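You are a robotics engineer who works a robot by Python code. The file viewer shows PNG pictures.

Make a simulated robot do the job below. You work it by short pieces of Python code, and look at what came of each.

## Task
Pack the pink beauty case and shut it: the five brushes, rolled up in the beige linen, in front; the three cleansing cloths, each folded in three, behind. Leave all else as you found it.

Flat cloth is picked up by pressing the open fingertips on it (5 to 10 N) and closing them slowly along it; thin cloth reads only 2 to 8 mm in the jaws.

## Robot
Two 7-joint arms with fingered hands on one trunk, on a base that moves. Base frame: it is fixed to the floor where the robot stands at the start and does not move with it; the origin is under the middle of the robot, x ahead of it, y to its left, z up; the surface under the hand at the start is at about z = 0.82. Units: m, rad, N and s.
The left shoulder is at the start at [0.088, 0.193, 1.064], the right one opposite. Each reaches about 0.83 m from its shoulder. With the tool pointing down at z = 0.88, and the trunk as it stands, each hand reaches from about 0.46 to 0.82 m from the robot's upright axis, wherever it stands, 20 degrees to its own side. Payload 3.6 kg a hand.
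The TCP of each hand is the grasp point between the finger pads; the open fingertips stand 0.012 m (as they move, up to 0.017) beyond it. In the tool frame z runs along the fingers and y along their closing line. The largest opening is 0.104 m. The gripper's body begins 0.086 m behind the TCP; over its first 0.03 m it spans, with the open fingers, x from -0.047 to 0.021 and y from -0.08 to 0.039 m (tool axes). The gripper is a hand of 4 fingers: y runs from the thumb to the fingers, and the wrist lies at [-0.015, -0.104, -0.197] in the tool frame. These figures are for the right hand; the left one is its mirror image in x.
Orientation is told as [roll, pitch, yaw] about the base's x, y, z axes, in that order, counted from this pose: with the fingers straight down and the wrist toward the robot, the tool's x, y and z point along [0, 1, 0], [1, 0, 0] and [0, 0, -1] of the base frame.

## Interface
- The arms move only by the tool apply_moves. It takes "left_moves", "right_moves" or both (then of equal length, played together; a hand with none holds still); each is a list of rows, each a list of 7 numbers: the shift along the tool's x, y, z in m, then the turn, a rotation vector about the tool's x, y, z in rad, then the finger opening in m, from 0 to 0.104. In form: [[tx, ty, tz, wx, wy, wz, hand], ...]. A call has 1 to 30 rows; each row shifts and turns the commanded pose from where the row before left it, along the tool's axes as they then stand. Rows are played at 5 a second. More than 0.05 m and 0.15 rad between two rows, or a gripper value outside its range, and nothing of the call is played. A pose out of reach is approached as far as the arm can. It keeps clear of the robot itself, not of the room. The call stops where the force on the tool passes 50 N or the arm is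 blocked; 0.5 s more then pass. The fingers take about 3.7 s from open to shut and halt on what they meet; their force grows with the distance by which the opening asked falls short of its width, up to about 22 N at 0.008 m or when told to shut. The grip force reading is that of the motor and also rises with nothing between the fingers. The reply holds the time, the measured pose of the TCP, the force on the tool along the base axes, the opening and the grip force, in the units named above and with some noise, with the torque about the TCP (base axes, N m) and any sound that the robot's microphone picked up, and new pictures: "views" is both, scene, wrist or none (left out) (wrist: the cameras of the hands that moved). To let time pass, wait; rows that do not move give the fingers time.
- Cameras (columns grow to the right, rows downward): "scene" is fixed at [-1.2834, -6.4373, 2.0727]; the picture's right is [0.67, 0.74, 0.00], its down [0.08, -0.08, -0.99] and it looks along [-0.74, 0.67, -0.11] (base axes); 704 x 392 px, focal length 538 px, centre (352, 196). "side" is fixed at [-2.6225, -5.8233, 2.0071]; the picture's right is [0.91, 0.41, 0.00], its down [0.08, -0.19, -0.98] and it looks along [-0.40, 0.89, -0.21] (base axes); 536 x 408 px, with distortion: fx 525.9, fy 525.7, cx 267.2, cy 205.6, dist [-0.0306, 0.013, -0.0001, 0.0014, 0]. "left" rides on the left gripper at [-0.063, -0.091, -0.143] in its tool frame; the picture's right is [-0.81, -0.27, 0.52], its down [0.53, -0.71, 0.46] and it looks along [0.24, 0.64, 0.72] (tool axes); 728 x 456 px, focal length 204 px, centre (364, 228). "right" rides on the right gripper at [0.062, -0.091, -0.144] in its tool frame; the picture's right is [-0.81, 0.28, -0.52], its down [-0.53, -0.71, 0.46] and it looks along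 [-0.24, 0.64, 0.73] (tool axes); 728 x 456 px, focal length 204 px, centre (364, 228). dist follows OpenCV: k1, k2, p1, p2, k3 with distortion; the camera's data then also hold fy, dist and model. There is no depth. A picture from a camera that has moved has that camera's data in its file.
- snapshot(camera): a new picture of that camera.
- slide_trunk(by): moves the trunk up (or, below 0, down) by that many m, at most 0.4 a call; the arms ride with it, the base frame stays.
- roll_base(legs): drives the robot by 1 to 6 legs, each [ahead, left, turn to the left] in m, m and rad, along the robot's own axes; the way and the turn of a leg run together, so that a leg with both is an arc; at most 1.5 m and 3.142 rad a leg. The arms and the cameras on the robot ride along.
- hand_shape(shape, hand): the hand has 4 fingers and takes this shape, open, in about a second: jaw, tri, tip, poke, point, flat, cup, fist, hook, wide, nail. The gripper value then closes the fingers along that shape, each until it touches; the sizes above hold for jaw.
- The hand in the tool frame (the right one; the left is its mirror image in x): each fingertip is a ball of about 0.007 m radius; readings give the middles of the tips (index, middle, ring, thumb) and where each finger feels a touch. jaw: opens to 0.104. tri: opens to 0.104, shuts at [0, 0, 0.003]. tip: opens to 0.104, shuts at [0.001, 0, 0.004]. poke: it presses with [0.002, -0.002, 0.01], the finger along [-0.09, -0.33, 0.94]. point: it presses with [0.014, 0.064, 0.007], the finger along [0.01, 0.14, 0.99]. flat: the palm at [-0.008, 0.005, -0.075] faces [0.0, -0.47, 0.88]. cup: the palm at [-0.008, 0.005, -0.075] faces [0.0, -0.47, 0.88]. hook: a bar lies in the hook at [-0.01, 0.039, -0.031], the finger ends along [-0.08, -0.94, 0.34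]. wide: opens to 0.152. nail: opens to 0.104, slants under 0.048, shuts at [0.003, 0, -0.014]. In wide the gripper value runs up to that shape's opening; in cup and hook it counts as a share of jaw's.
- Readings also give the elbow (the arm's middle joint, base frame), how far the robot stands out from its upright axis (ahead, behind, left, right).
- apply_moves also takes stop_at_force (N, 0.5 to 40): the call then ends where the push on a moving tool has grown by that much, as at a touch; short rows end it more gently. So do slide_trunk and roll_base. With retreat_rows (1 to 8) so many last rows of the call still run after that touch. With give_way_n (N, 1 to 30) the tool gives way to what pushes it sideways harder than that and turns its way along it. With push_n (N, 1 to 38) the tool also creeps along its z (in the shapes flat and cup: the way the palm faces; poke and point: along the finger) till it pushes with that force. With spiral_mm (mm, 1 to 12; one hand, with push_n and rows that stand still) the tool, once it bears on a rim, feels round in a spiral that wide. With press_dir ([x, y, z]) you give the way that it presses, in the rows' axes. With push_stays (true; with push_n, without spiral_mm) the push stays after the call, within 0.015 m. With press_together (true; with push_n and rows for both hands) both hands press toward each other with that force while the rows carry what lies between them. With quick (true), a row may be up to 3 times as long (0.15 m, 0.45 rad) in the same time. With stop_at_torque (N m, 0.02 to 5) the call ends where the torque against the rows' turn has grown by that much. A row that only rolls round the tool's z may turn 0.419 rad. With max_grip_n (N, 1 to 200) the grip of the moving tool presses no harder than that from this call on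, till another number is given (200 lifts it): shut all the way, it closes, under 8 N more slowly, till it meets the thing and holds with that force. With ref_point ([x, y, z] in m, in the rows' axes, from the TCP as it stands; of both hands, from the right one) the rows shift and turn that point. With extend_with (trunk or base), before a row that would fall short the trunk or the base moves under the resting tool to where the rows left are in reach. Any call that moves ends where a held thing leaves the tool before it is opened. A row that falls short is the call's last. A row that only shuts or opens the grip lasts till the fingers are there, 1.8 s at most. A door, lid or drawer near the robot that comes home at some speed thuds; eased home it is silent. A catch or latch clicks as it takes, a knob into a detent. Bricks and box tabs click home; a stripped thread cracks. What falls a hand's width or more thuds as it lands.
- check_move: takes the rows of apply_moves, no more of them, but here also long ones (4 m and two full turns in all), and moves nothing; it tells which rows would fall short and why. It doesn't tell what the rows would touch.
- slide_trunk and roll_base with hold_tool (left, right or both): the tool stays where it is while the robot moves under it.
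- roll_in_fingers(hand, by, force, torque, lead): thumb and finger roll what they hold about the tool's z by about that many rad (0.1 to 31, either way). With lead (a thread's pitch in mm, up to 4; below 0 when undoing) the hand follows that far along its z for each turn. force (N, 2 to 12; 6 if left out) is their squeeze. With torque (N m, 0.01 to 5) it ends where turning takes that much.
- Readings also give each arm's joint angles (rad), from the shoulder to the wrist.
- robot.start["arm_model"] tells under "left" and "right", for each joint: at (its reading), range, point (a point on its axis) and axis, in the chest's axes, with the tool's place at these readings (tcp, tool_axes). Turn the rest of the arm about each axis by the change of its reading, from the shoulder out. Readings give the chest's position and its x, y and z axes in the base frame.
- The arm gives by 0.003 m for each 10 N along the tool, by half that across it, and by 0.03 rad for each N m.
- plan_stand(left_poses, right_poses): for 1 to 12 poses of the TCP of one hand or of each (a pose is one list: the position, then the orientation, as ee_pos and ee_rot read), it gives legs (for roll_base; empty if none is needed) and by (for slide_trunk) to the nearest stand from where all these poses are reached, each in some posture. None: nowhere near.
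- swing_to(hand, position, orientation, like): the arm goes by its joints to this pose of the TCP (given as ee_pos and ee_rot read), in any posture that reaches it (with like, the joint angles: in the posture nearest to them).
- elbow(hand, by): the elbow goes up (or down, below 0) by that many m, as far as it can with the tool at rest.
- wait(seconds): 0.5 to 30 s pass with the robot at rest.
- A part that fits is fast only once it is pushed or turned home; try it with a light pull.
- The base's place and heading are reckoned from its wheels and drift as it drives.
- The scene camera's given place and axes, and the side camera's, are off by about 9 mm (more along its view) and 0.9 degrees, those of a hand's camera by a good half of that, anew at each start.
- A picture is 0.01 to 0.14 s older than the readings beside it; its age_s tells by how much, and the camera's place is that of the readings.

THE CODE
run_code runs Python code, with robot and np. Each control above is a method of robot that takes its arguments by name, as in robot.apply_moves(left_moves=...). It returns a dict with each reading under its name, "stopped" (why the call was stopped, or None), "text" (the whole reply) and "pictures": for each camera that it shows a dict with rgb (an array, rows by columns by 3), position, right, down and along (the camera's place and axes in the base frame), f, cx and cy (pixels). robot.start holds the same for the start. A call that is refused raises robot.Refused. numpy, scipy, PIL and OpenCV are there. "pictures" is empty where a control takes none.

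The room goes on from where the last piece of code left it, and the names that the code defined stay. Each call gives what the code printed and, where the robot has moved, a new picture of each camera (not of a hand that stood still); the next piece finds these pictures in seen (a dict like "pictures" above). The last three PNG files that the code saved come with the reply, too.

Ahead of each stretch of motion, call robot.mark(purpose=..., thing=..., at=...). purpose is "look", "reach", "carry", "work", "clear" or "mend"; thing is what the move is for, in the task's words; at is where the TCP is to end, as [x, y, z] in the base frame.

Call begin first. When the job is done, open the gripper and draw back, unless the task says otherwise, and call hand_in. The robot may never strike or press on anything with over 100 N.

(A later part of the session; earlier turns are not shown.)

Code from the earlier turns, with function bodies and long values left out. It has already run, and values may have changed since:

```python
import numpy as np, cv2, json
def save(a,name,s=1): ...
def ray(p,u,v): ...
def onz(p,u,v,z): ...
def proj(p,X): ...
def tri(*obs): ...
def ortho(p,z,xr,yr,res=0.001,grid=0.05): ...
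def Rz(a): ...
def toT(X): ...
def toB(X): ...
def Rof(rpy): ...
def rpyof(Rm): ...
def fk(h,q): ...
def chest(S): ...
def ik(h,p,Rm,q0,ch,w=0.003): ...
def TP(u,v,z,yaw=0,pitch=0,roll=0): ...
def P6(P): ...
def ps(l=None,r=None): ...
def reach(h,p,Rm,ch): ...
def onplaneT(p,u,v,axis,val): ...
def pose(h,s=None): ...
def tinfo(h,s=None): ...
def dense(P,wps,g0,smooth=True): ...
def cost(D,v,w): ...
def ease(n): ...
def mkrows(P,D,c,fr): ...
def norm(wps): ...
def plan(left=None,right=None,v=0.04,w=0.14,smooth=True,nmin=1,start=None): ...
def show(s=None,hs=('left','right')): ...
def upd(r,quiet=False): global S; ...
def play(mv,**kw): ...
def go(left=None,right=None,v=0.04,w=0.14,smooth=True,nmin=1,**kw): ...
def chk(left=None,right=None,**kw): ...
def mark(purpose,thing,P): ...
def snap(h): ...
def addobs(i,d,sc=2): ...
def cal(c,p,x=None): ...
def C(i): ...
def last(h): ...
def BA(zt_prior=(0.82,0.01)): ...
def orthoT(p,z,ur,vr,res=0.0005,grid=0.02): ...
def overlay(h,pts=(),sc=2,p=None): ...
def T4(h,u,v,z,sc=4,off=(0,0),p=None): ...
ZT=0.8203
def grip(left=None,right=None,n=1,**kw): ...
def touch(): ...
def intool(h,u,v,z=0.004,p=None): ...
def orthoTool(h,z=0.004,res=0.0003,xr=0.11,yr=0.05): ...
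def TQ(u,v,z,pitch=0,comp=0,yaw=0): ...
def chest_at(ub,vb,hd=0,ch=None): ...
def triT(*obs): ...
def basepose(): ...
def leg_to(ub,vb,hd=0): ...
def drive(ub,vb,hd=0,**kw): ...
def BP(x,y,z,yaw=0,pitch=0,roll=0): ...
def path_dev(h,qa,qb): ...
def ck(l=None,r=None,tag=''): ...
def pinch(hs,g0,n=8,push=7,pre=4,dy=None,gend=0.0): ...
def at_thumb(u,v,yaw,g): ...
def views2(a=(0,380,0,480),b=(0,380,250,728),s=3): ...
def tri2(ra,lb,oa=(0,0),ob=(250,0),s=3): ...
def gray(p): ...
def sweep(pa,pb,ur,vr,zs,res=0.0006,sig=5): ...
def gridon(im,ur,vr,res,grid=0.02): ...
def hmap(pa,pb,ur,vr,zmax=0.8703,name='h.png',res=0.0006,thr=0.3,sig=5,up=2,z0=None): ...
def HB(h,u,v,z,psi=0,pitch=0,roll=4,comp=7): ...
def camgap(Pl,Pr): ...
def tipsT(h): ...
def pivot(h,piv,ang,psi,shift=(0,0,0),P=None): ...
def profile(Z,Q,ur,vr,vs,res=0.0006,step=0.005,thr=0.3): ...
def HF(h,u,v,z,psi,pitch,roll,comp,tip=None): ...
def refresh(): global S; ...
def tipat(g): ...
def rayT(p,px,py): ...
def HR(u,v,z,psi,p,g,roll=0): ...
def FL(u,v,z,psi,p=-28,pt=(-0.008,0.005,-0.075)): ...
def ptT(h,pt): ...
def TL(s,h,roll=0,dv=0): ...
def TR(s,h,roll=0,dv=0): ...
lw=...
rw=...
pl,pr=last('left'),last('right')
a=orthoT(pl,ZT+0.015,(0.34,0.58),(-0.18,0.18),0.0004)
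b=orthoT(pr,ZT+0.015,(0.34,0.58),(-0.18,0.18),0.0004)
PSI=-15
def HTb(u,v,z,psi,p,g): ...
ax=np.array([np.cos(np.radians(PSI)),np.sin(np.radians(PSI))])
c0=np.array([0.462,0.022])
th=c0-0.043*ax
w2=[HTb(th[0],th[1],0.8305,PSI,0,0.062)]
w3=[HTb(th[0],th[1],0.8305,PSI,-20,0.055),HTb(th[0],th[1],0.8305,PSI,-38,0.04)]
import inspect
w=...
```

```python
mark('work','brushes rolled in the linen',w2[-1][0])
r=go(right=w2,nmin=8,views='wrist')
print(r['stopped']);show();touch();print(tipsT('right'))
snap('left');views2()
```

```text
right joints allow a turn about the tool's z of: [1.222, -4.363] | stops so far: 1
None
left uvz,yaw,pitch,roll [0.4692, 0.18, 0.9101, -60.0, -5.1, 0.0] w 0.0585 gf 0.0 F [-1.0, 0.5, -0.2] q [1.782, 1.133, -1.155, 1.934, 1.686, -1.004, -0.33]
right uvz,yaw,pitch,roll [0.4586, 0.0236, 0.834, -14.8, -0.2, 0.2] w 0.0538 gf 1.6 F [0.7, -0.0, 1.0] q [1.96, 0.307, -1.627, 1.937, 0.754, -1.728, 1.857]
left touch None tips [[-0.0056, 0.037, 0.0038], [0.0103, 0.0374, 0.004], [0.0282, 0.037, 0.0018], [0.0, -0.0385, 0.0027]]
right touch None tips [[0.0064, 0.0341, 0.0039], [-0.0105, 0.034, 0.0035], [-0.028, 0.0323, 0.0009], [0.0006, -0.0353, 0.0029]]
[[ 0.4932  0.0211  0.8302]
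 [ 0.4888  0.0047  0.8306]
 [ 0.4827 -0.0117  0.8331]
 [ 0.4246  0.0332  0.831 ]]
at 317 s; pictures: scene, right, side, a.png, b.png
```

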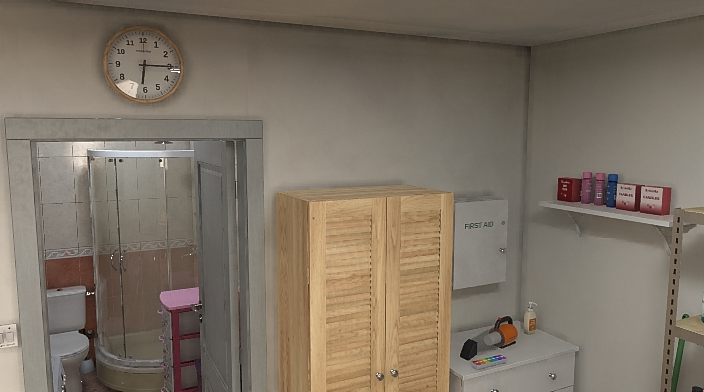

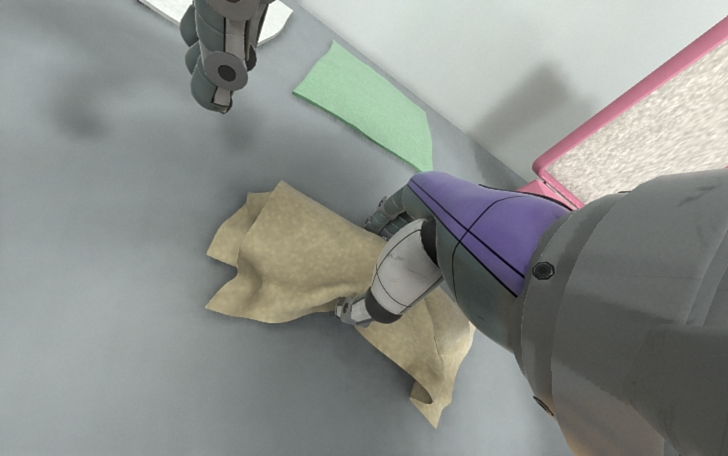

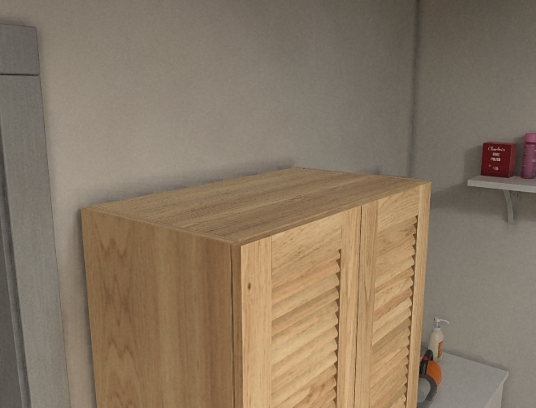

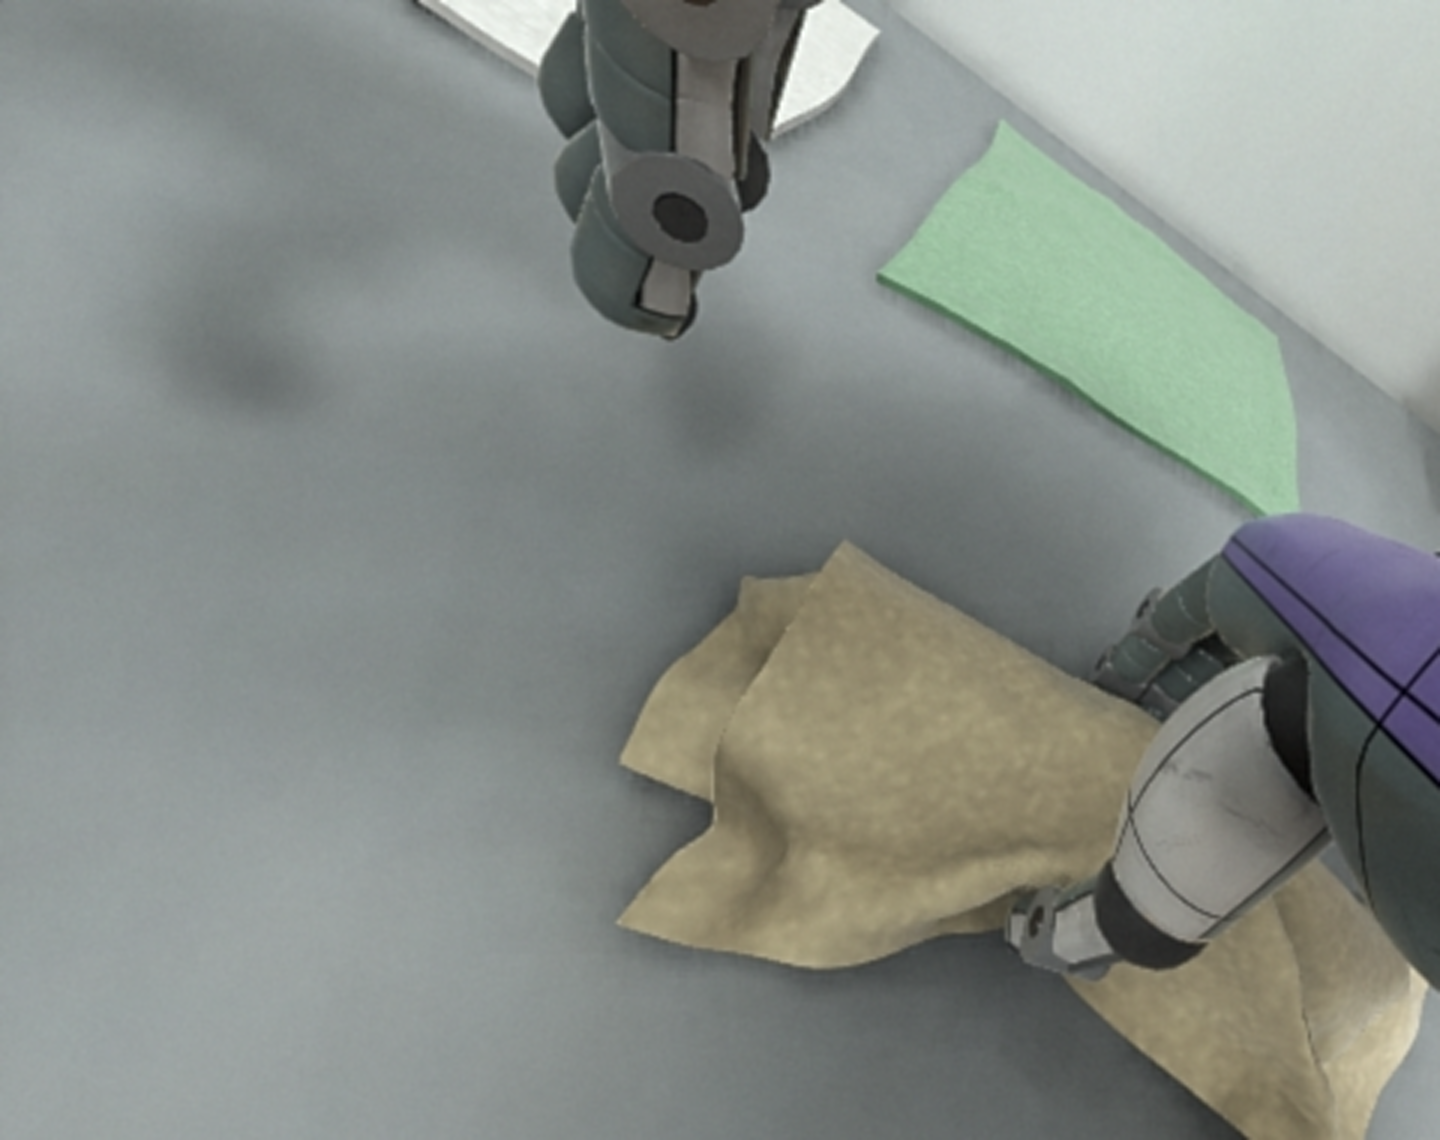

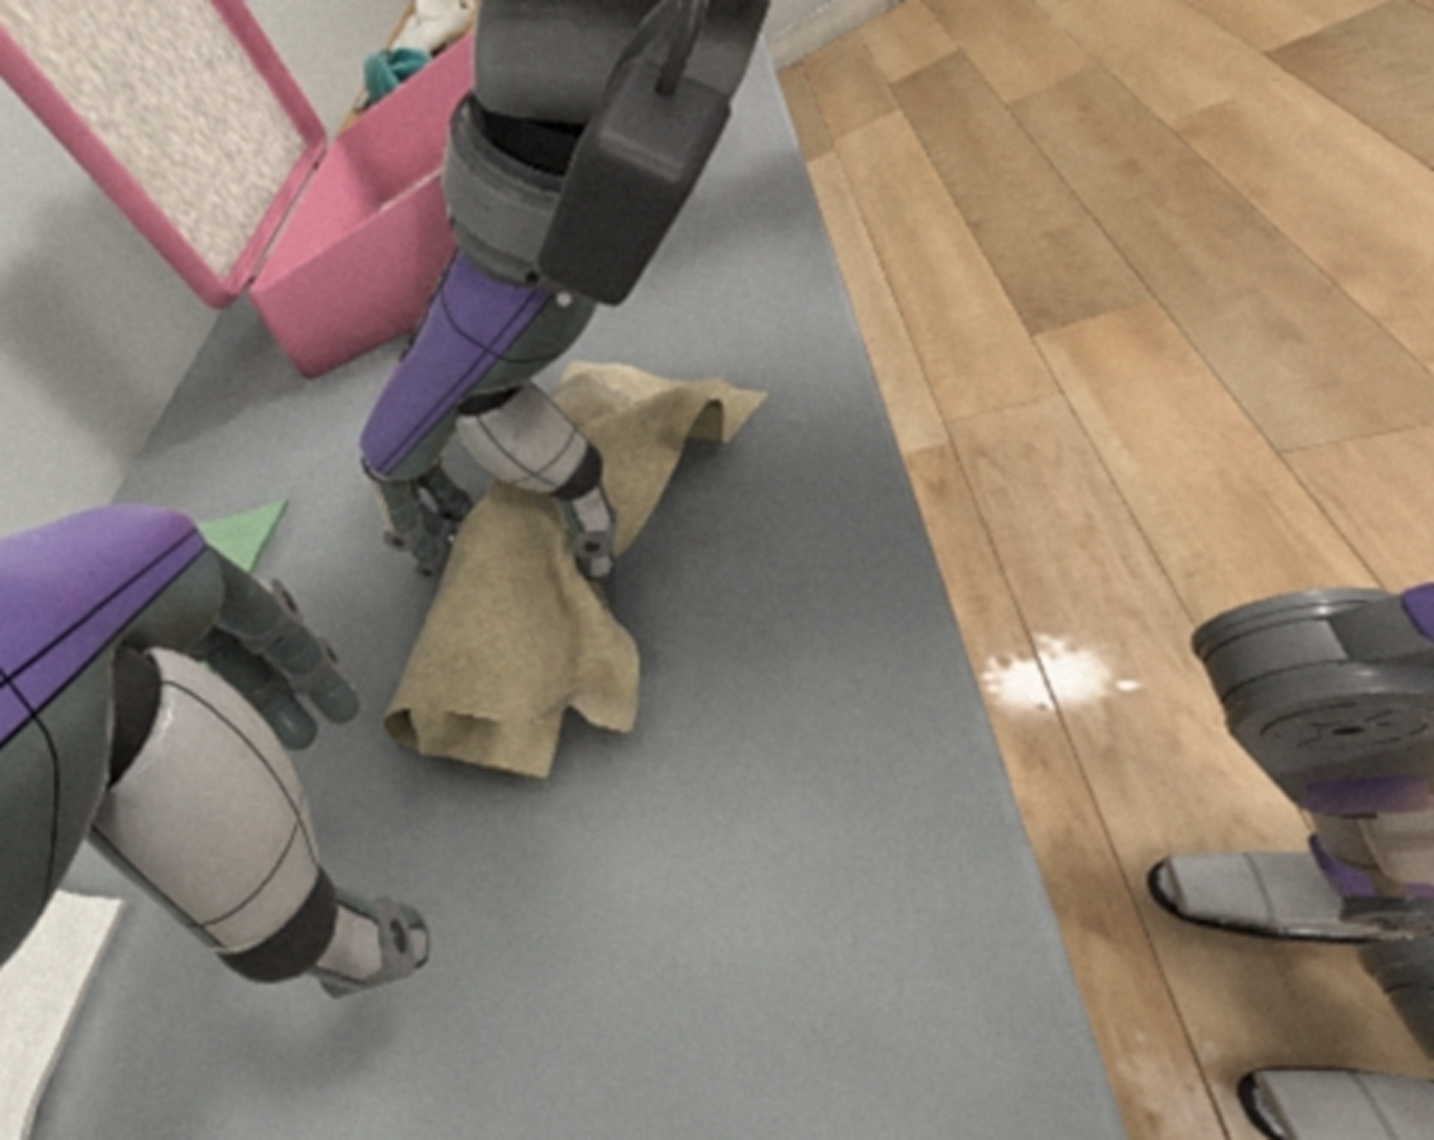

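```python
th2=tipsT('right')[3][:2]
def HTb2(u,v,z,psi,p,g,off=0.007):
    return (HF('right',u,v,z,psi,p,0,0,tip=[0,-(g-off)/2-0.008,0.003]),g)
wa=[HTb2(th2[0],th2[1],0.8305,PSI,-18,0.054)]
mark('work','brushes rolled in the linen',wa[-1][0])
r=go(right=wa,nmin=6,views='wrist')
print(r['stopped']);show();touch();print(tipsT('right'))
snap('left');views2()
```

```text
right joints allow a turn about the tool's z of: [0.873, -1.745] | stops so far: 1
None
left uvz,yaw,pitch,roll [0.4692, 0.18, 0.9101, -60.0, -5.1, 0.0] w 0.0585 gf 0.1 F [-0.9, 0.4, -0.2] q [1.784, 1.133, -1.155, 1.934, 1.686, -1.004, -0.33]
right uvz,yaw,pitch,roll [0.4522, 0.0259, 0.8431, -15.1, -17.8, -0.4] w 0.0425 gf 1.1 F [0.1, 0.2, 0.2] q [1.965, 0.22, -1.775, 2.044, 0.475, -1.925, 2.016]
left touch None tips [[-0.0056, 0.037, 0.0038], [0.0103, 0.0374, 0.004], [0.0282, 0.037, 0.0018], [0.0, -0.0385, 0.0027]]
right touch None tips [[0.006, 0.0289, 0.003], [-0.011, 0.0288, 0.0029], [-0.0284, 0.0257, 0.001], [0.0007, -0.0267, 0.0032]]
[[ 0.4812  0.0243  0.849 ]
 [ 0.4766  0.0079  0.8492]
 [ 0.4686 -0.008   0.8502]
 [ 0.4288  0.0329  0.8319]]
at 319 s; pictures: scene, right, side, a.png, b.png
```

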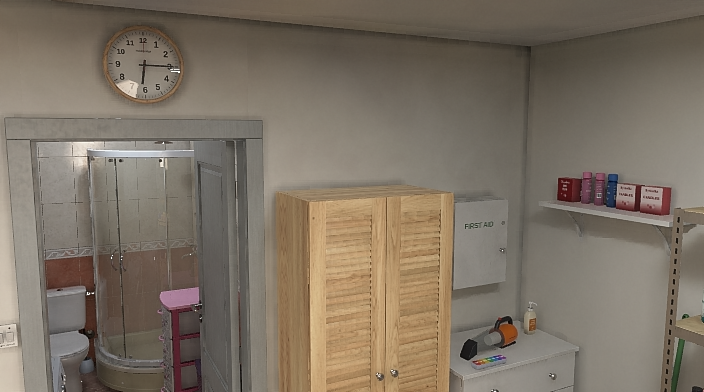

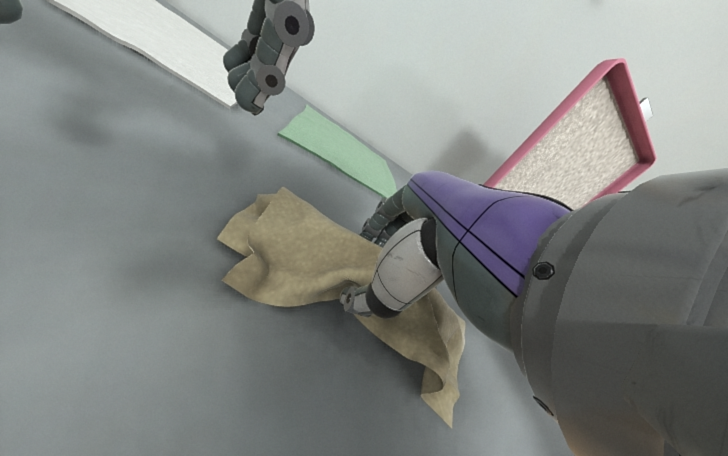

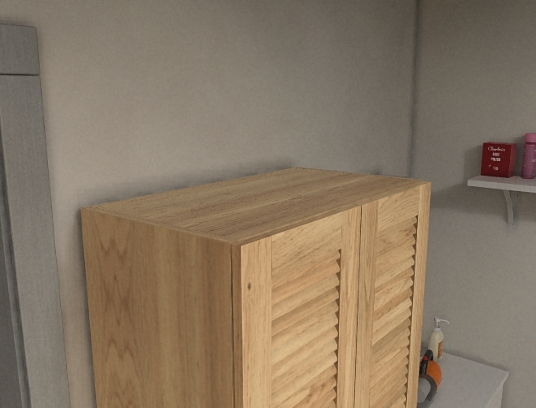

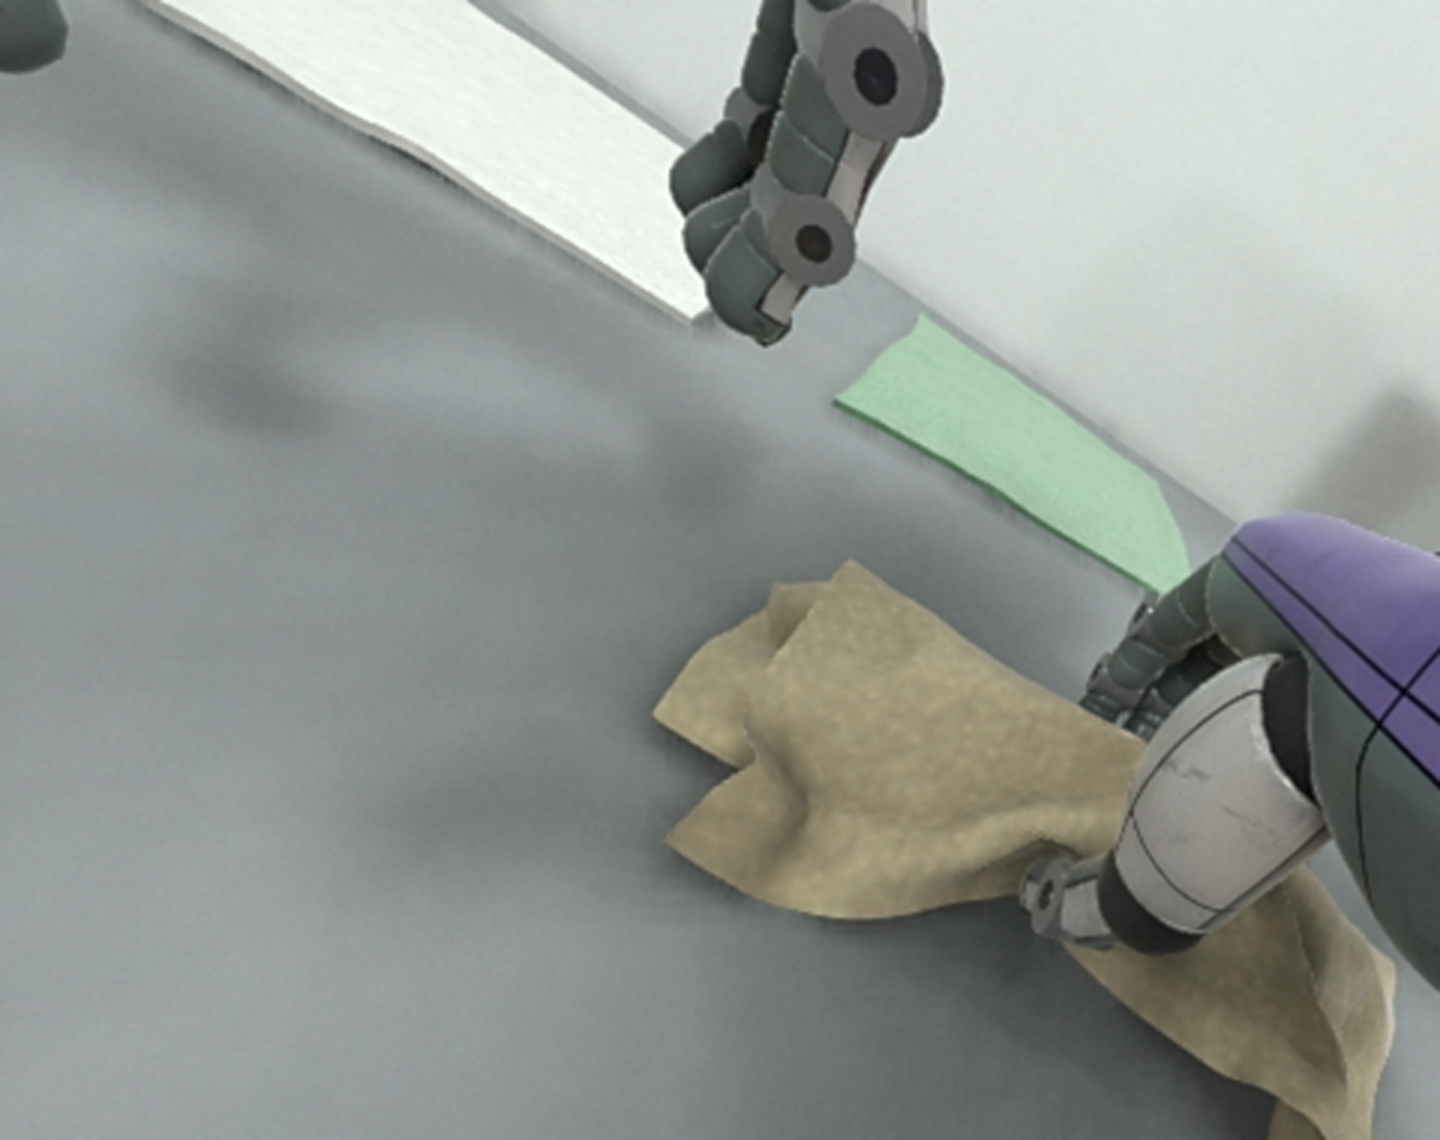

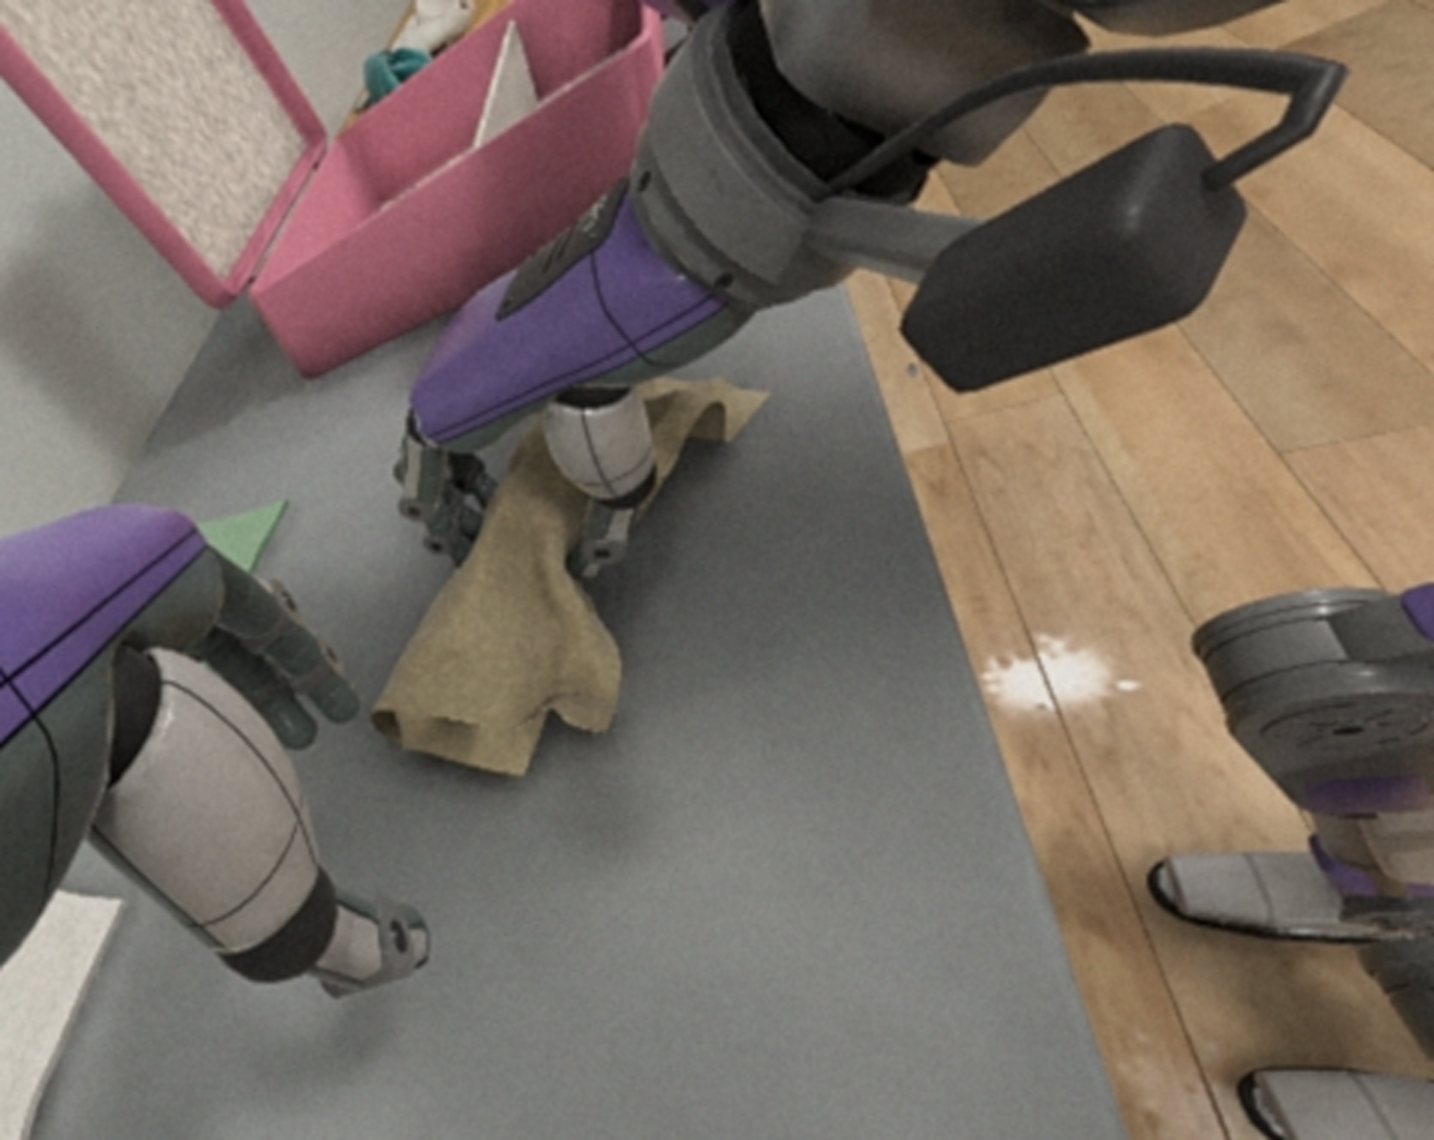

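```python
th2=tipsT('right')[3][:2]
wa=[HTb2(th2[0],th2[1],0.8305,PSI,-36,0.042,off=0.010)]
ck(None,wa,'a')
mark('work','brushes rolled in the linen',wa[-1][0])
r=go(right=wa,nmin=6,views='wrist',stop_at_force=12)
print(r['stopped']);show();touch();print(tipsT('right'))
snap('left');views2()
```

```text
a | every row is in reach
   right joints allow a turn about the tool's z of: [0.524, -2.094] | stops so far: 1
None
left uvz,yaw,pitch,roll [0.4692, 0.1799, 0.9104, -60.0, -5.1, 0.0] w 0.0585 gf 0.1 F [-0.8, 0.4, 0.1] q [1.785, 1.133, -1.154, 1.936, 1.686, -1.007, -0.328]
right uvz,yaw,pitch,roll [0.4455, 0.0286, 0.8468, -15.0, -35.8, 0.2] w 0.0335 gf 1.6 F [0.1, 0.0, 0.1] q [2.222, -0.051, -2.196, 2.056, 0.545, -2.007, 2.482]
left touch None tips [[-0.0056, 0.037, 0.0038], [0.0103, 0.0374, 0.004], [0.0282, 0.037, 0.0018], [0.0, -0.0385, 0.0027]]
right touch None tips [[0.0066, 0.0238, 0.0039], [-0.0112, 0.0249, 0.0042], [-0.0278, 0.0209, -0.0004], [0.0001, -0.02, 0.0024]]
[[ 0.4681  0.0294  0.8576]
 [ 0.4646  0.0119  0.8579]
 [ 0.4546 -0.0026  0.8593]
 [ 0.4313  0.0325  0.8332]]
at 321 s; pictures: scene, right, side, a.png, b.png
```

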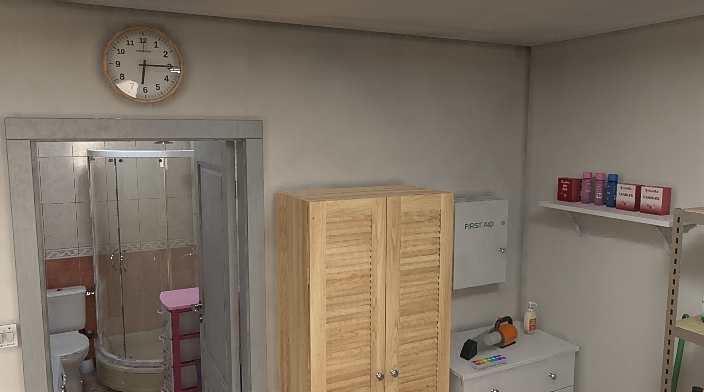

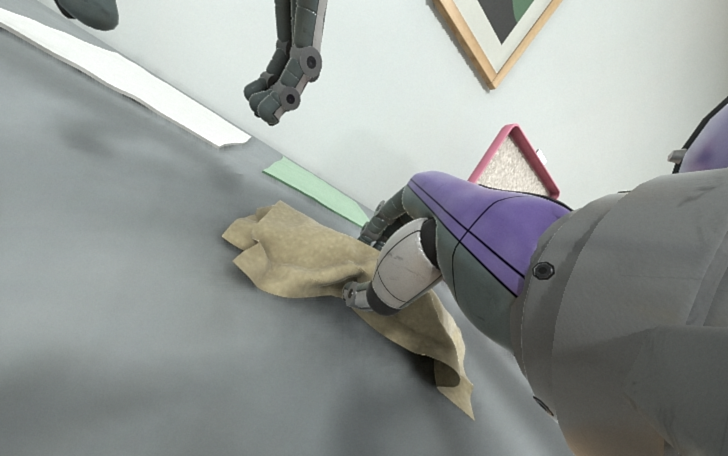

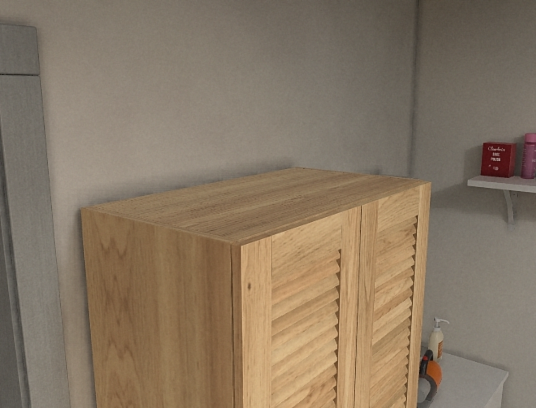

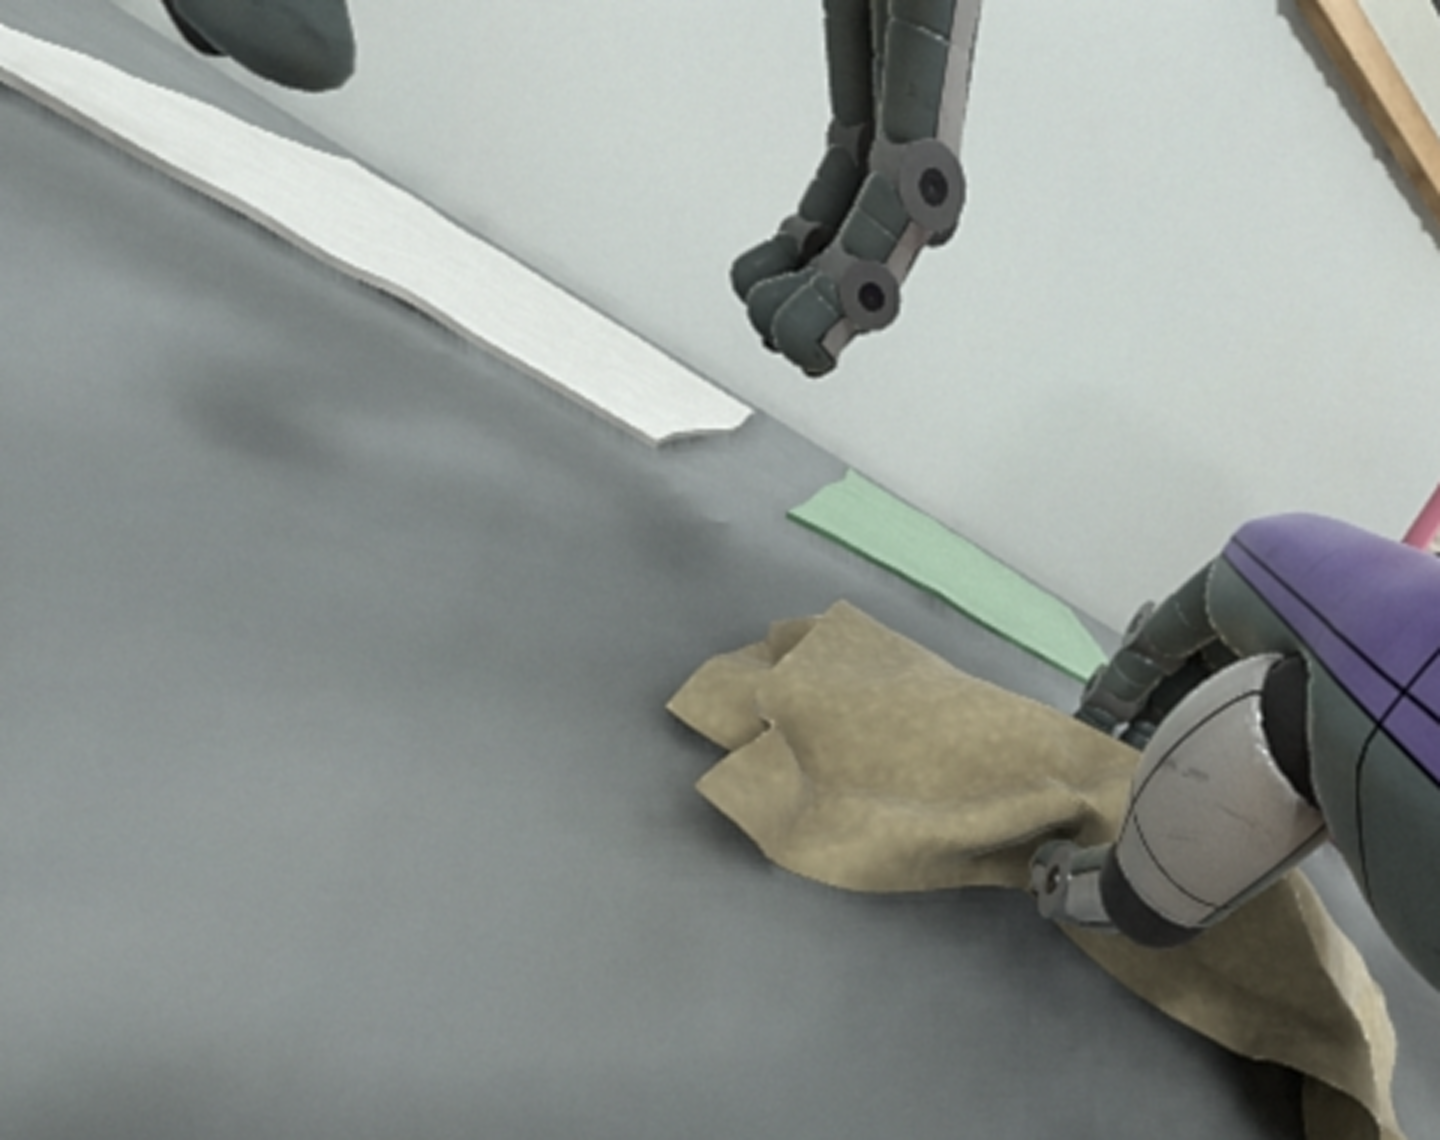

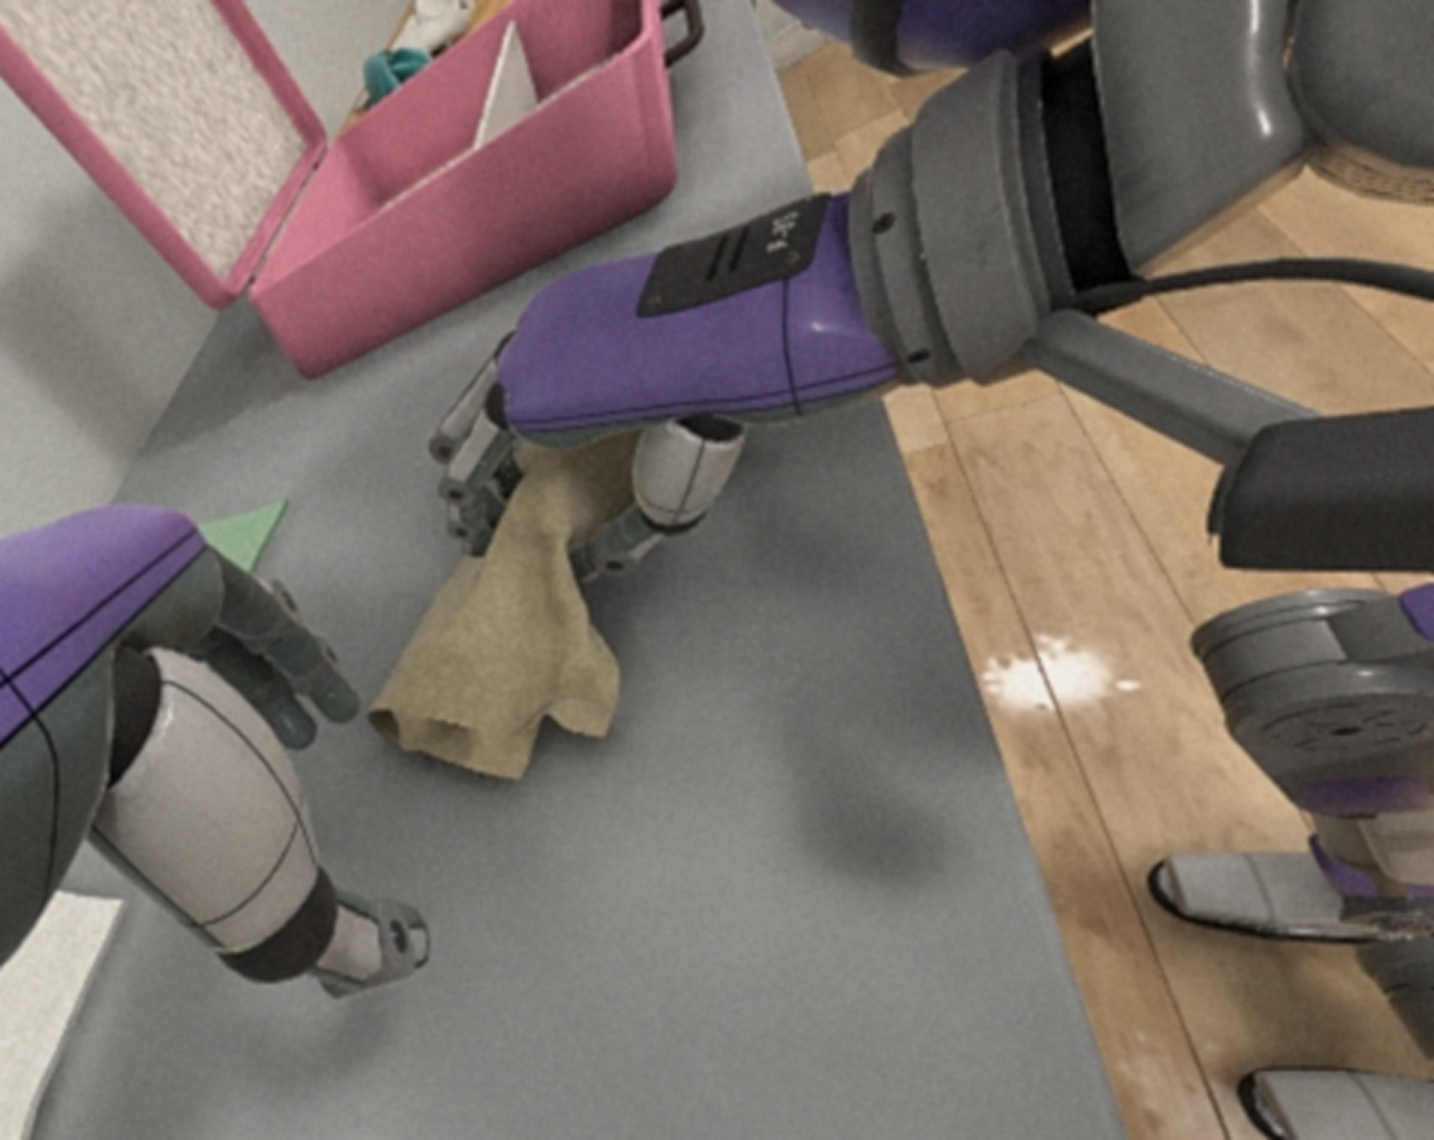

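```python
pl=last('left');pr=last('right')
save(pl['rgb'][110:290,350:530],'a.png',7)
save(pr['rgb'][180:440,200:500],'b.png',5)
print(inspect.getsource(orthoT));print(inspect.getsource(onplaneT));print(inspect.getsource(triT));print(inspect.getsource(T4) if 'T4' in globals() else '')
print(toT(pl['position']),toT(pr['position']))
```

```text
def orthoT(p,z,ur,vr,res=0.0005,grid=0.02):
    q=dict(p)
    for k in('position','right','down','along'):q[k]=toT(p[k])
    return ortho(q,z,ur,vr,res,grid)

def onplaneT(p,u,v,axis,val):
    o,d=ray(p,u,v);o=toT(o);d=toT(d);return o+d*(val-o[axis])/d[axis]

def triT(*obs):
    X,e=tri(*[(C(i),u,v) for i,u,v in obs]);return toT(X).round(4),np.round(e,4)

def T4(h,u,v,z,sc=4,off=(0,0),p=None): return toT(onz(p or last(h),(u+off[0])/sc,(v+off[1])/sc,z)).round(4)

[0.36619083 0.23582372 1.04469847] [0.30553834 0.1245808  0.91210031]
at 321 s; pictures: a.png, b.png
```

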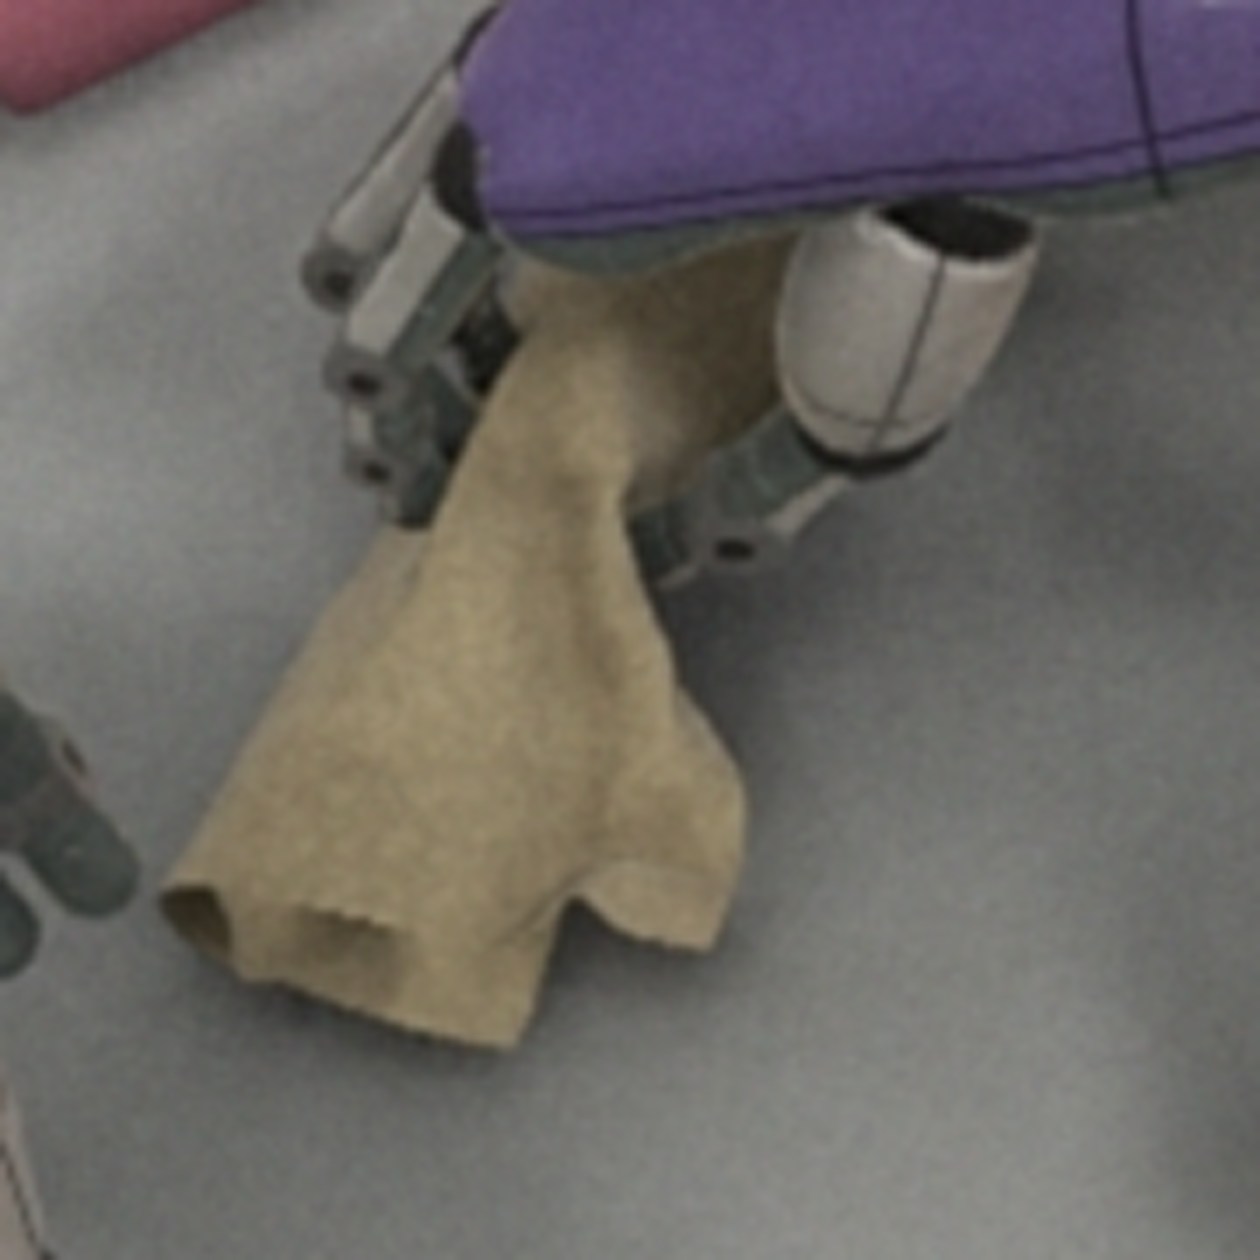

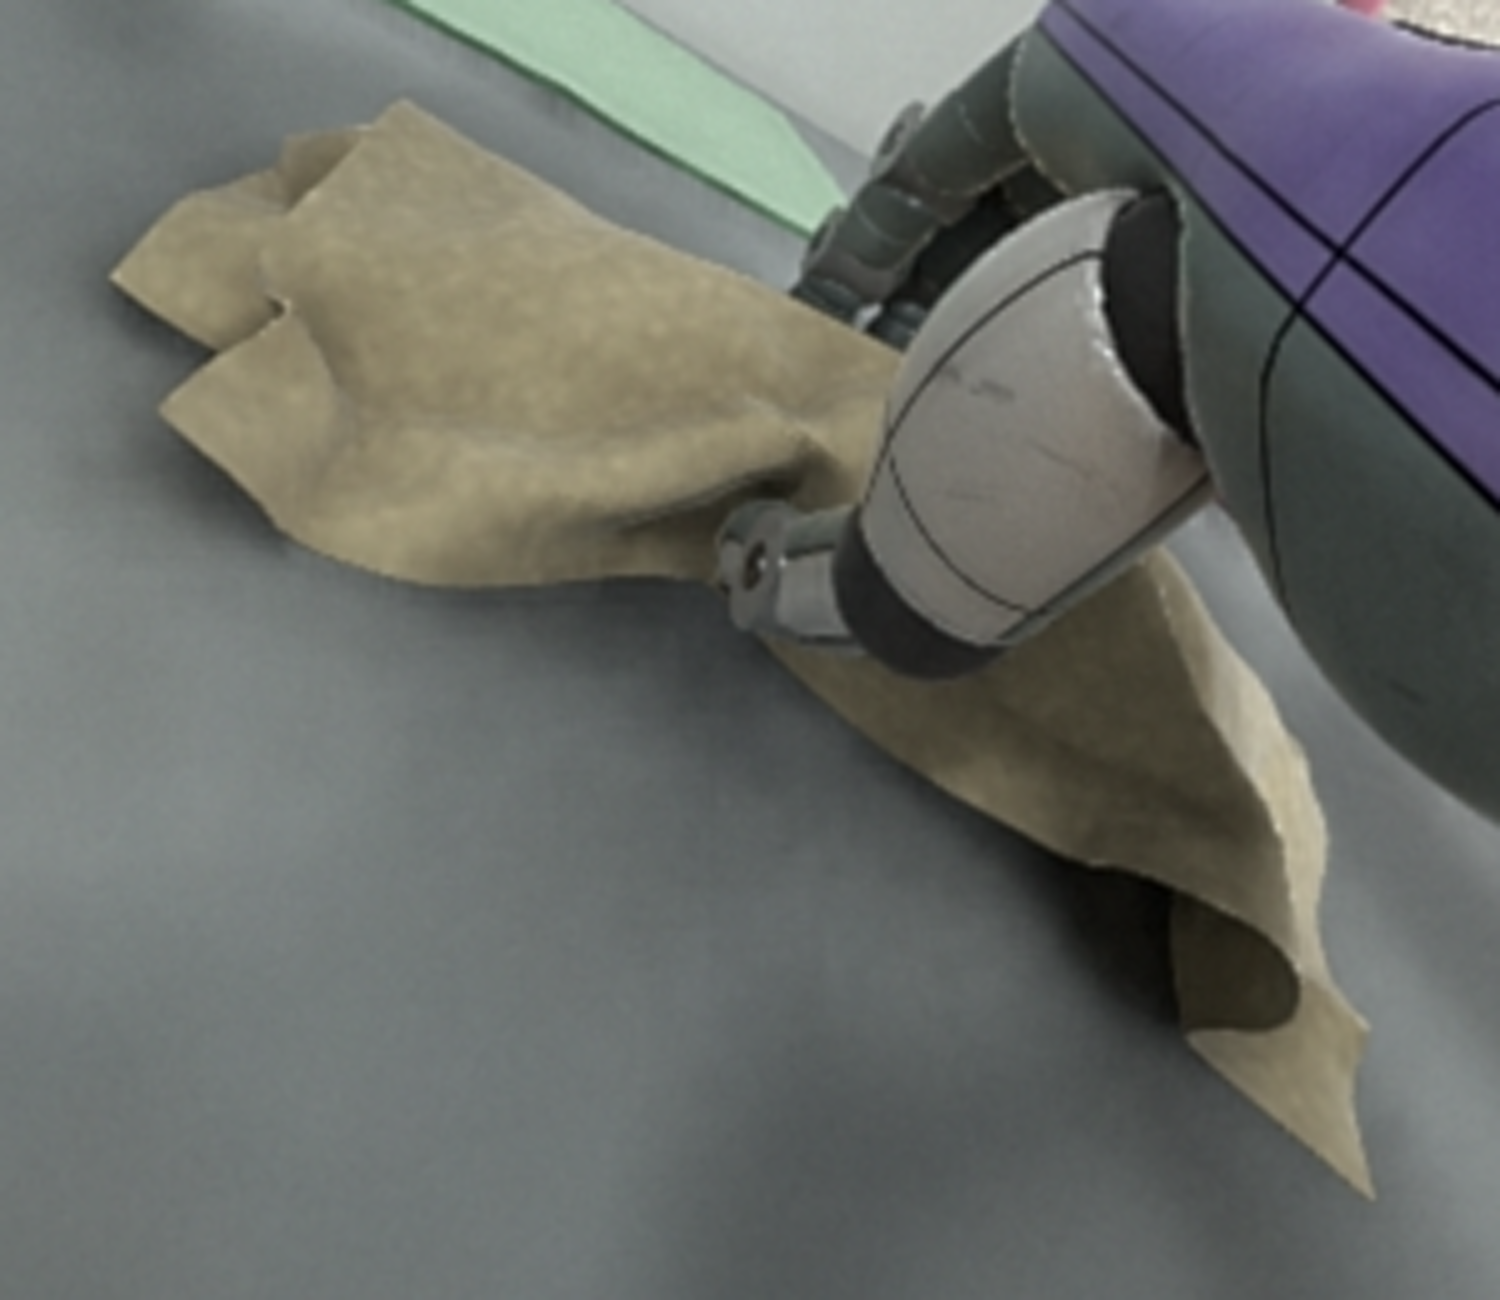

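```python
t=tipsT('right');m=t[1]
wa=[HR(m[0]-0.002,m[1],0.856,PSI,-22,0.055),HR(m[0]-0.004,m[1]+0.001,0.852,PSI,-9,0.10)]
for w in wa:
    P,Rm=w[0];print(toT(P),toT(P+Rm@np.array([0,-w[1]/2-0.008,0.003])))
ck(None,wa,'a')
mark('work','brushes rolled in the linen',wa[-1][0])
r=go(right=wa,nmin=5,views='wrist',stop_at_force=5)
print(r['stopped']);show();touch();print(tipsT('right'))
snap('left')
pl=last('left');pr=last('right')
save(pl['rgb'][110:290,350:530],'a.png',7)
save(pr['rgb'][160:450,180:500],'b.png',4)
```

```text
[0.43310176 0.03119207 0.84678481] [0.40239381 0.03942024 0.83070472]
[0.40846267 0.03825819 0.84703399] [0.35358203 0.05296342 0.83499772]
a | every row is in reach
   right joints allow a turn about the tool's z of: [0.873, -1.745] | stops so far: 1
None
left uvz,yaw,pitch,roll [0.4692, 0.18, 0.9103, -60.0, -5.1, 0.0] w 0.0585 gf 0.1 F [-0.5, 0.1, -0.4] q [1.784, 1.133, -1.155, 1.936, 1.686, -1.005, -0.328]
right uvz,yaw,pitch,roll [0.4079, 0.038, 0.847, -15.0, -9.1, 0.0] w 0.0987 gf 0.1 F [0.6, -0.0, 0.2] q [2.234, 0.134, -1.923, 2.115, 0.862, -1.761, 2.286]
left touch None tips [[-0.0056, 0.037, 0.0038], [0.0103, 0.0374, 0.004], [0.0282, 0.037, 0.0018], [0.0, -0.0385, 0.0027]]
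right touch None tips [[0.0061, 0.056, 0.0043], [-0.0108, 0.0588, 0.0044], [-0.0278, 0.0567, -0.0002], [-0.0004, -0.0585, 0.0023]]
[[ 0.4635  0.0294  0.8516]
 [ 0.4619  0.0123  0.852 ]
 [ 0.4548 -0.0033  0.8562]
 [ 0.3523  0.0524  0.8355]]
at 323 s; pictures: scene, right, side, a.png, b.png
```

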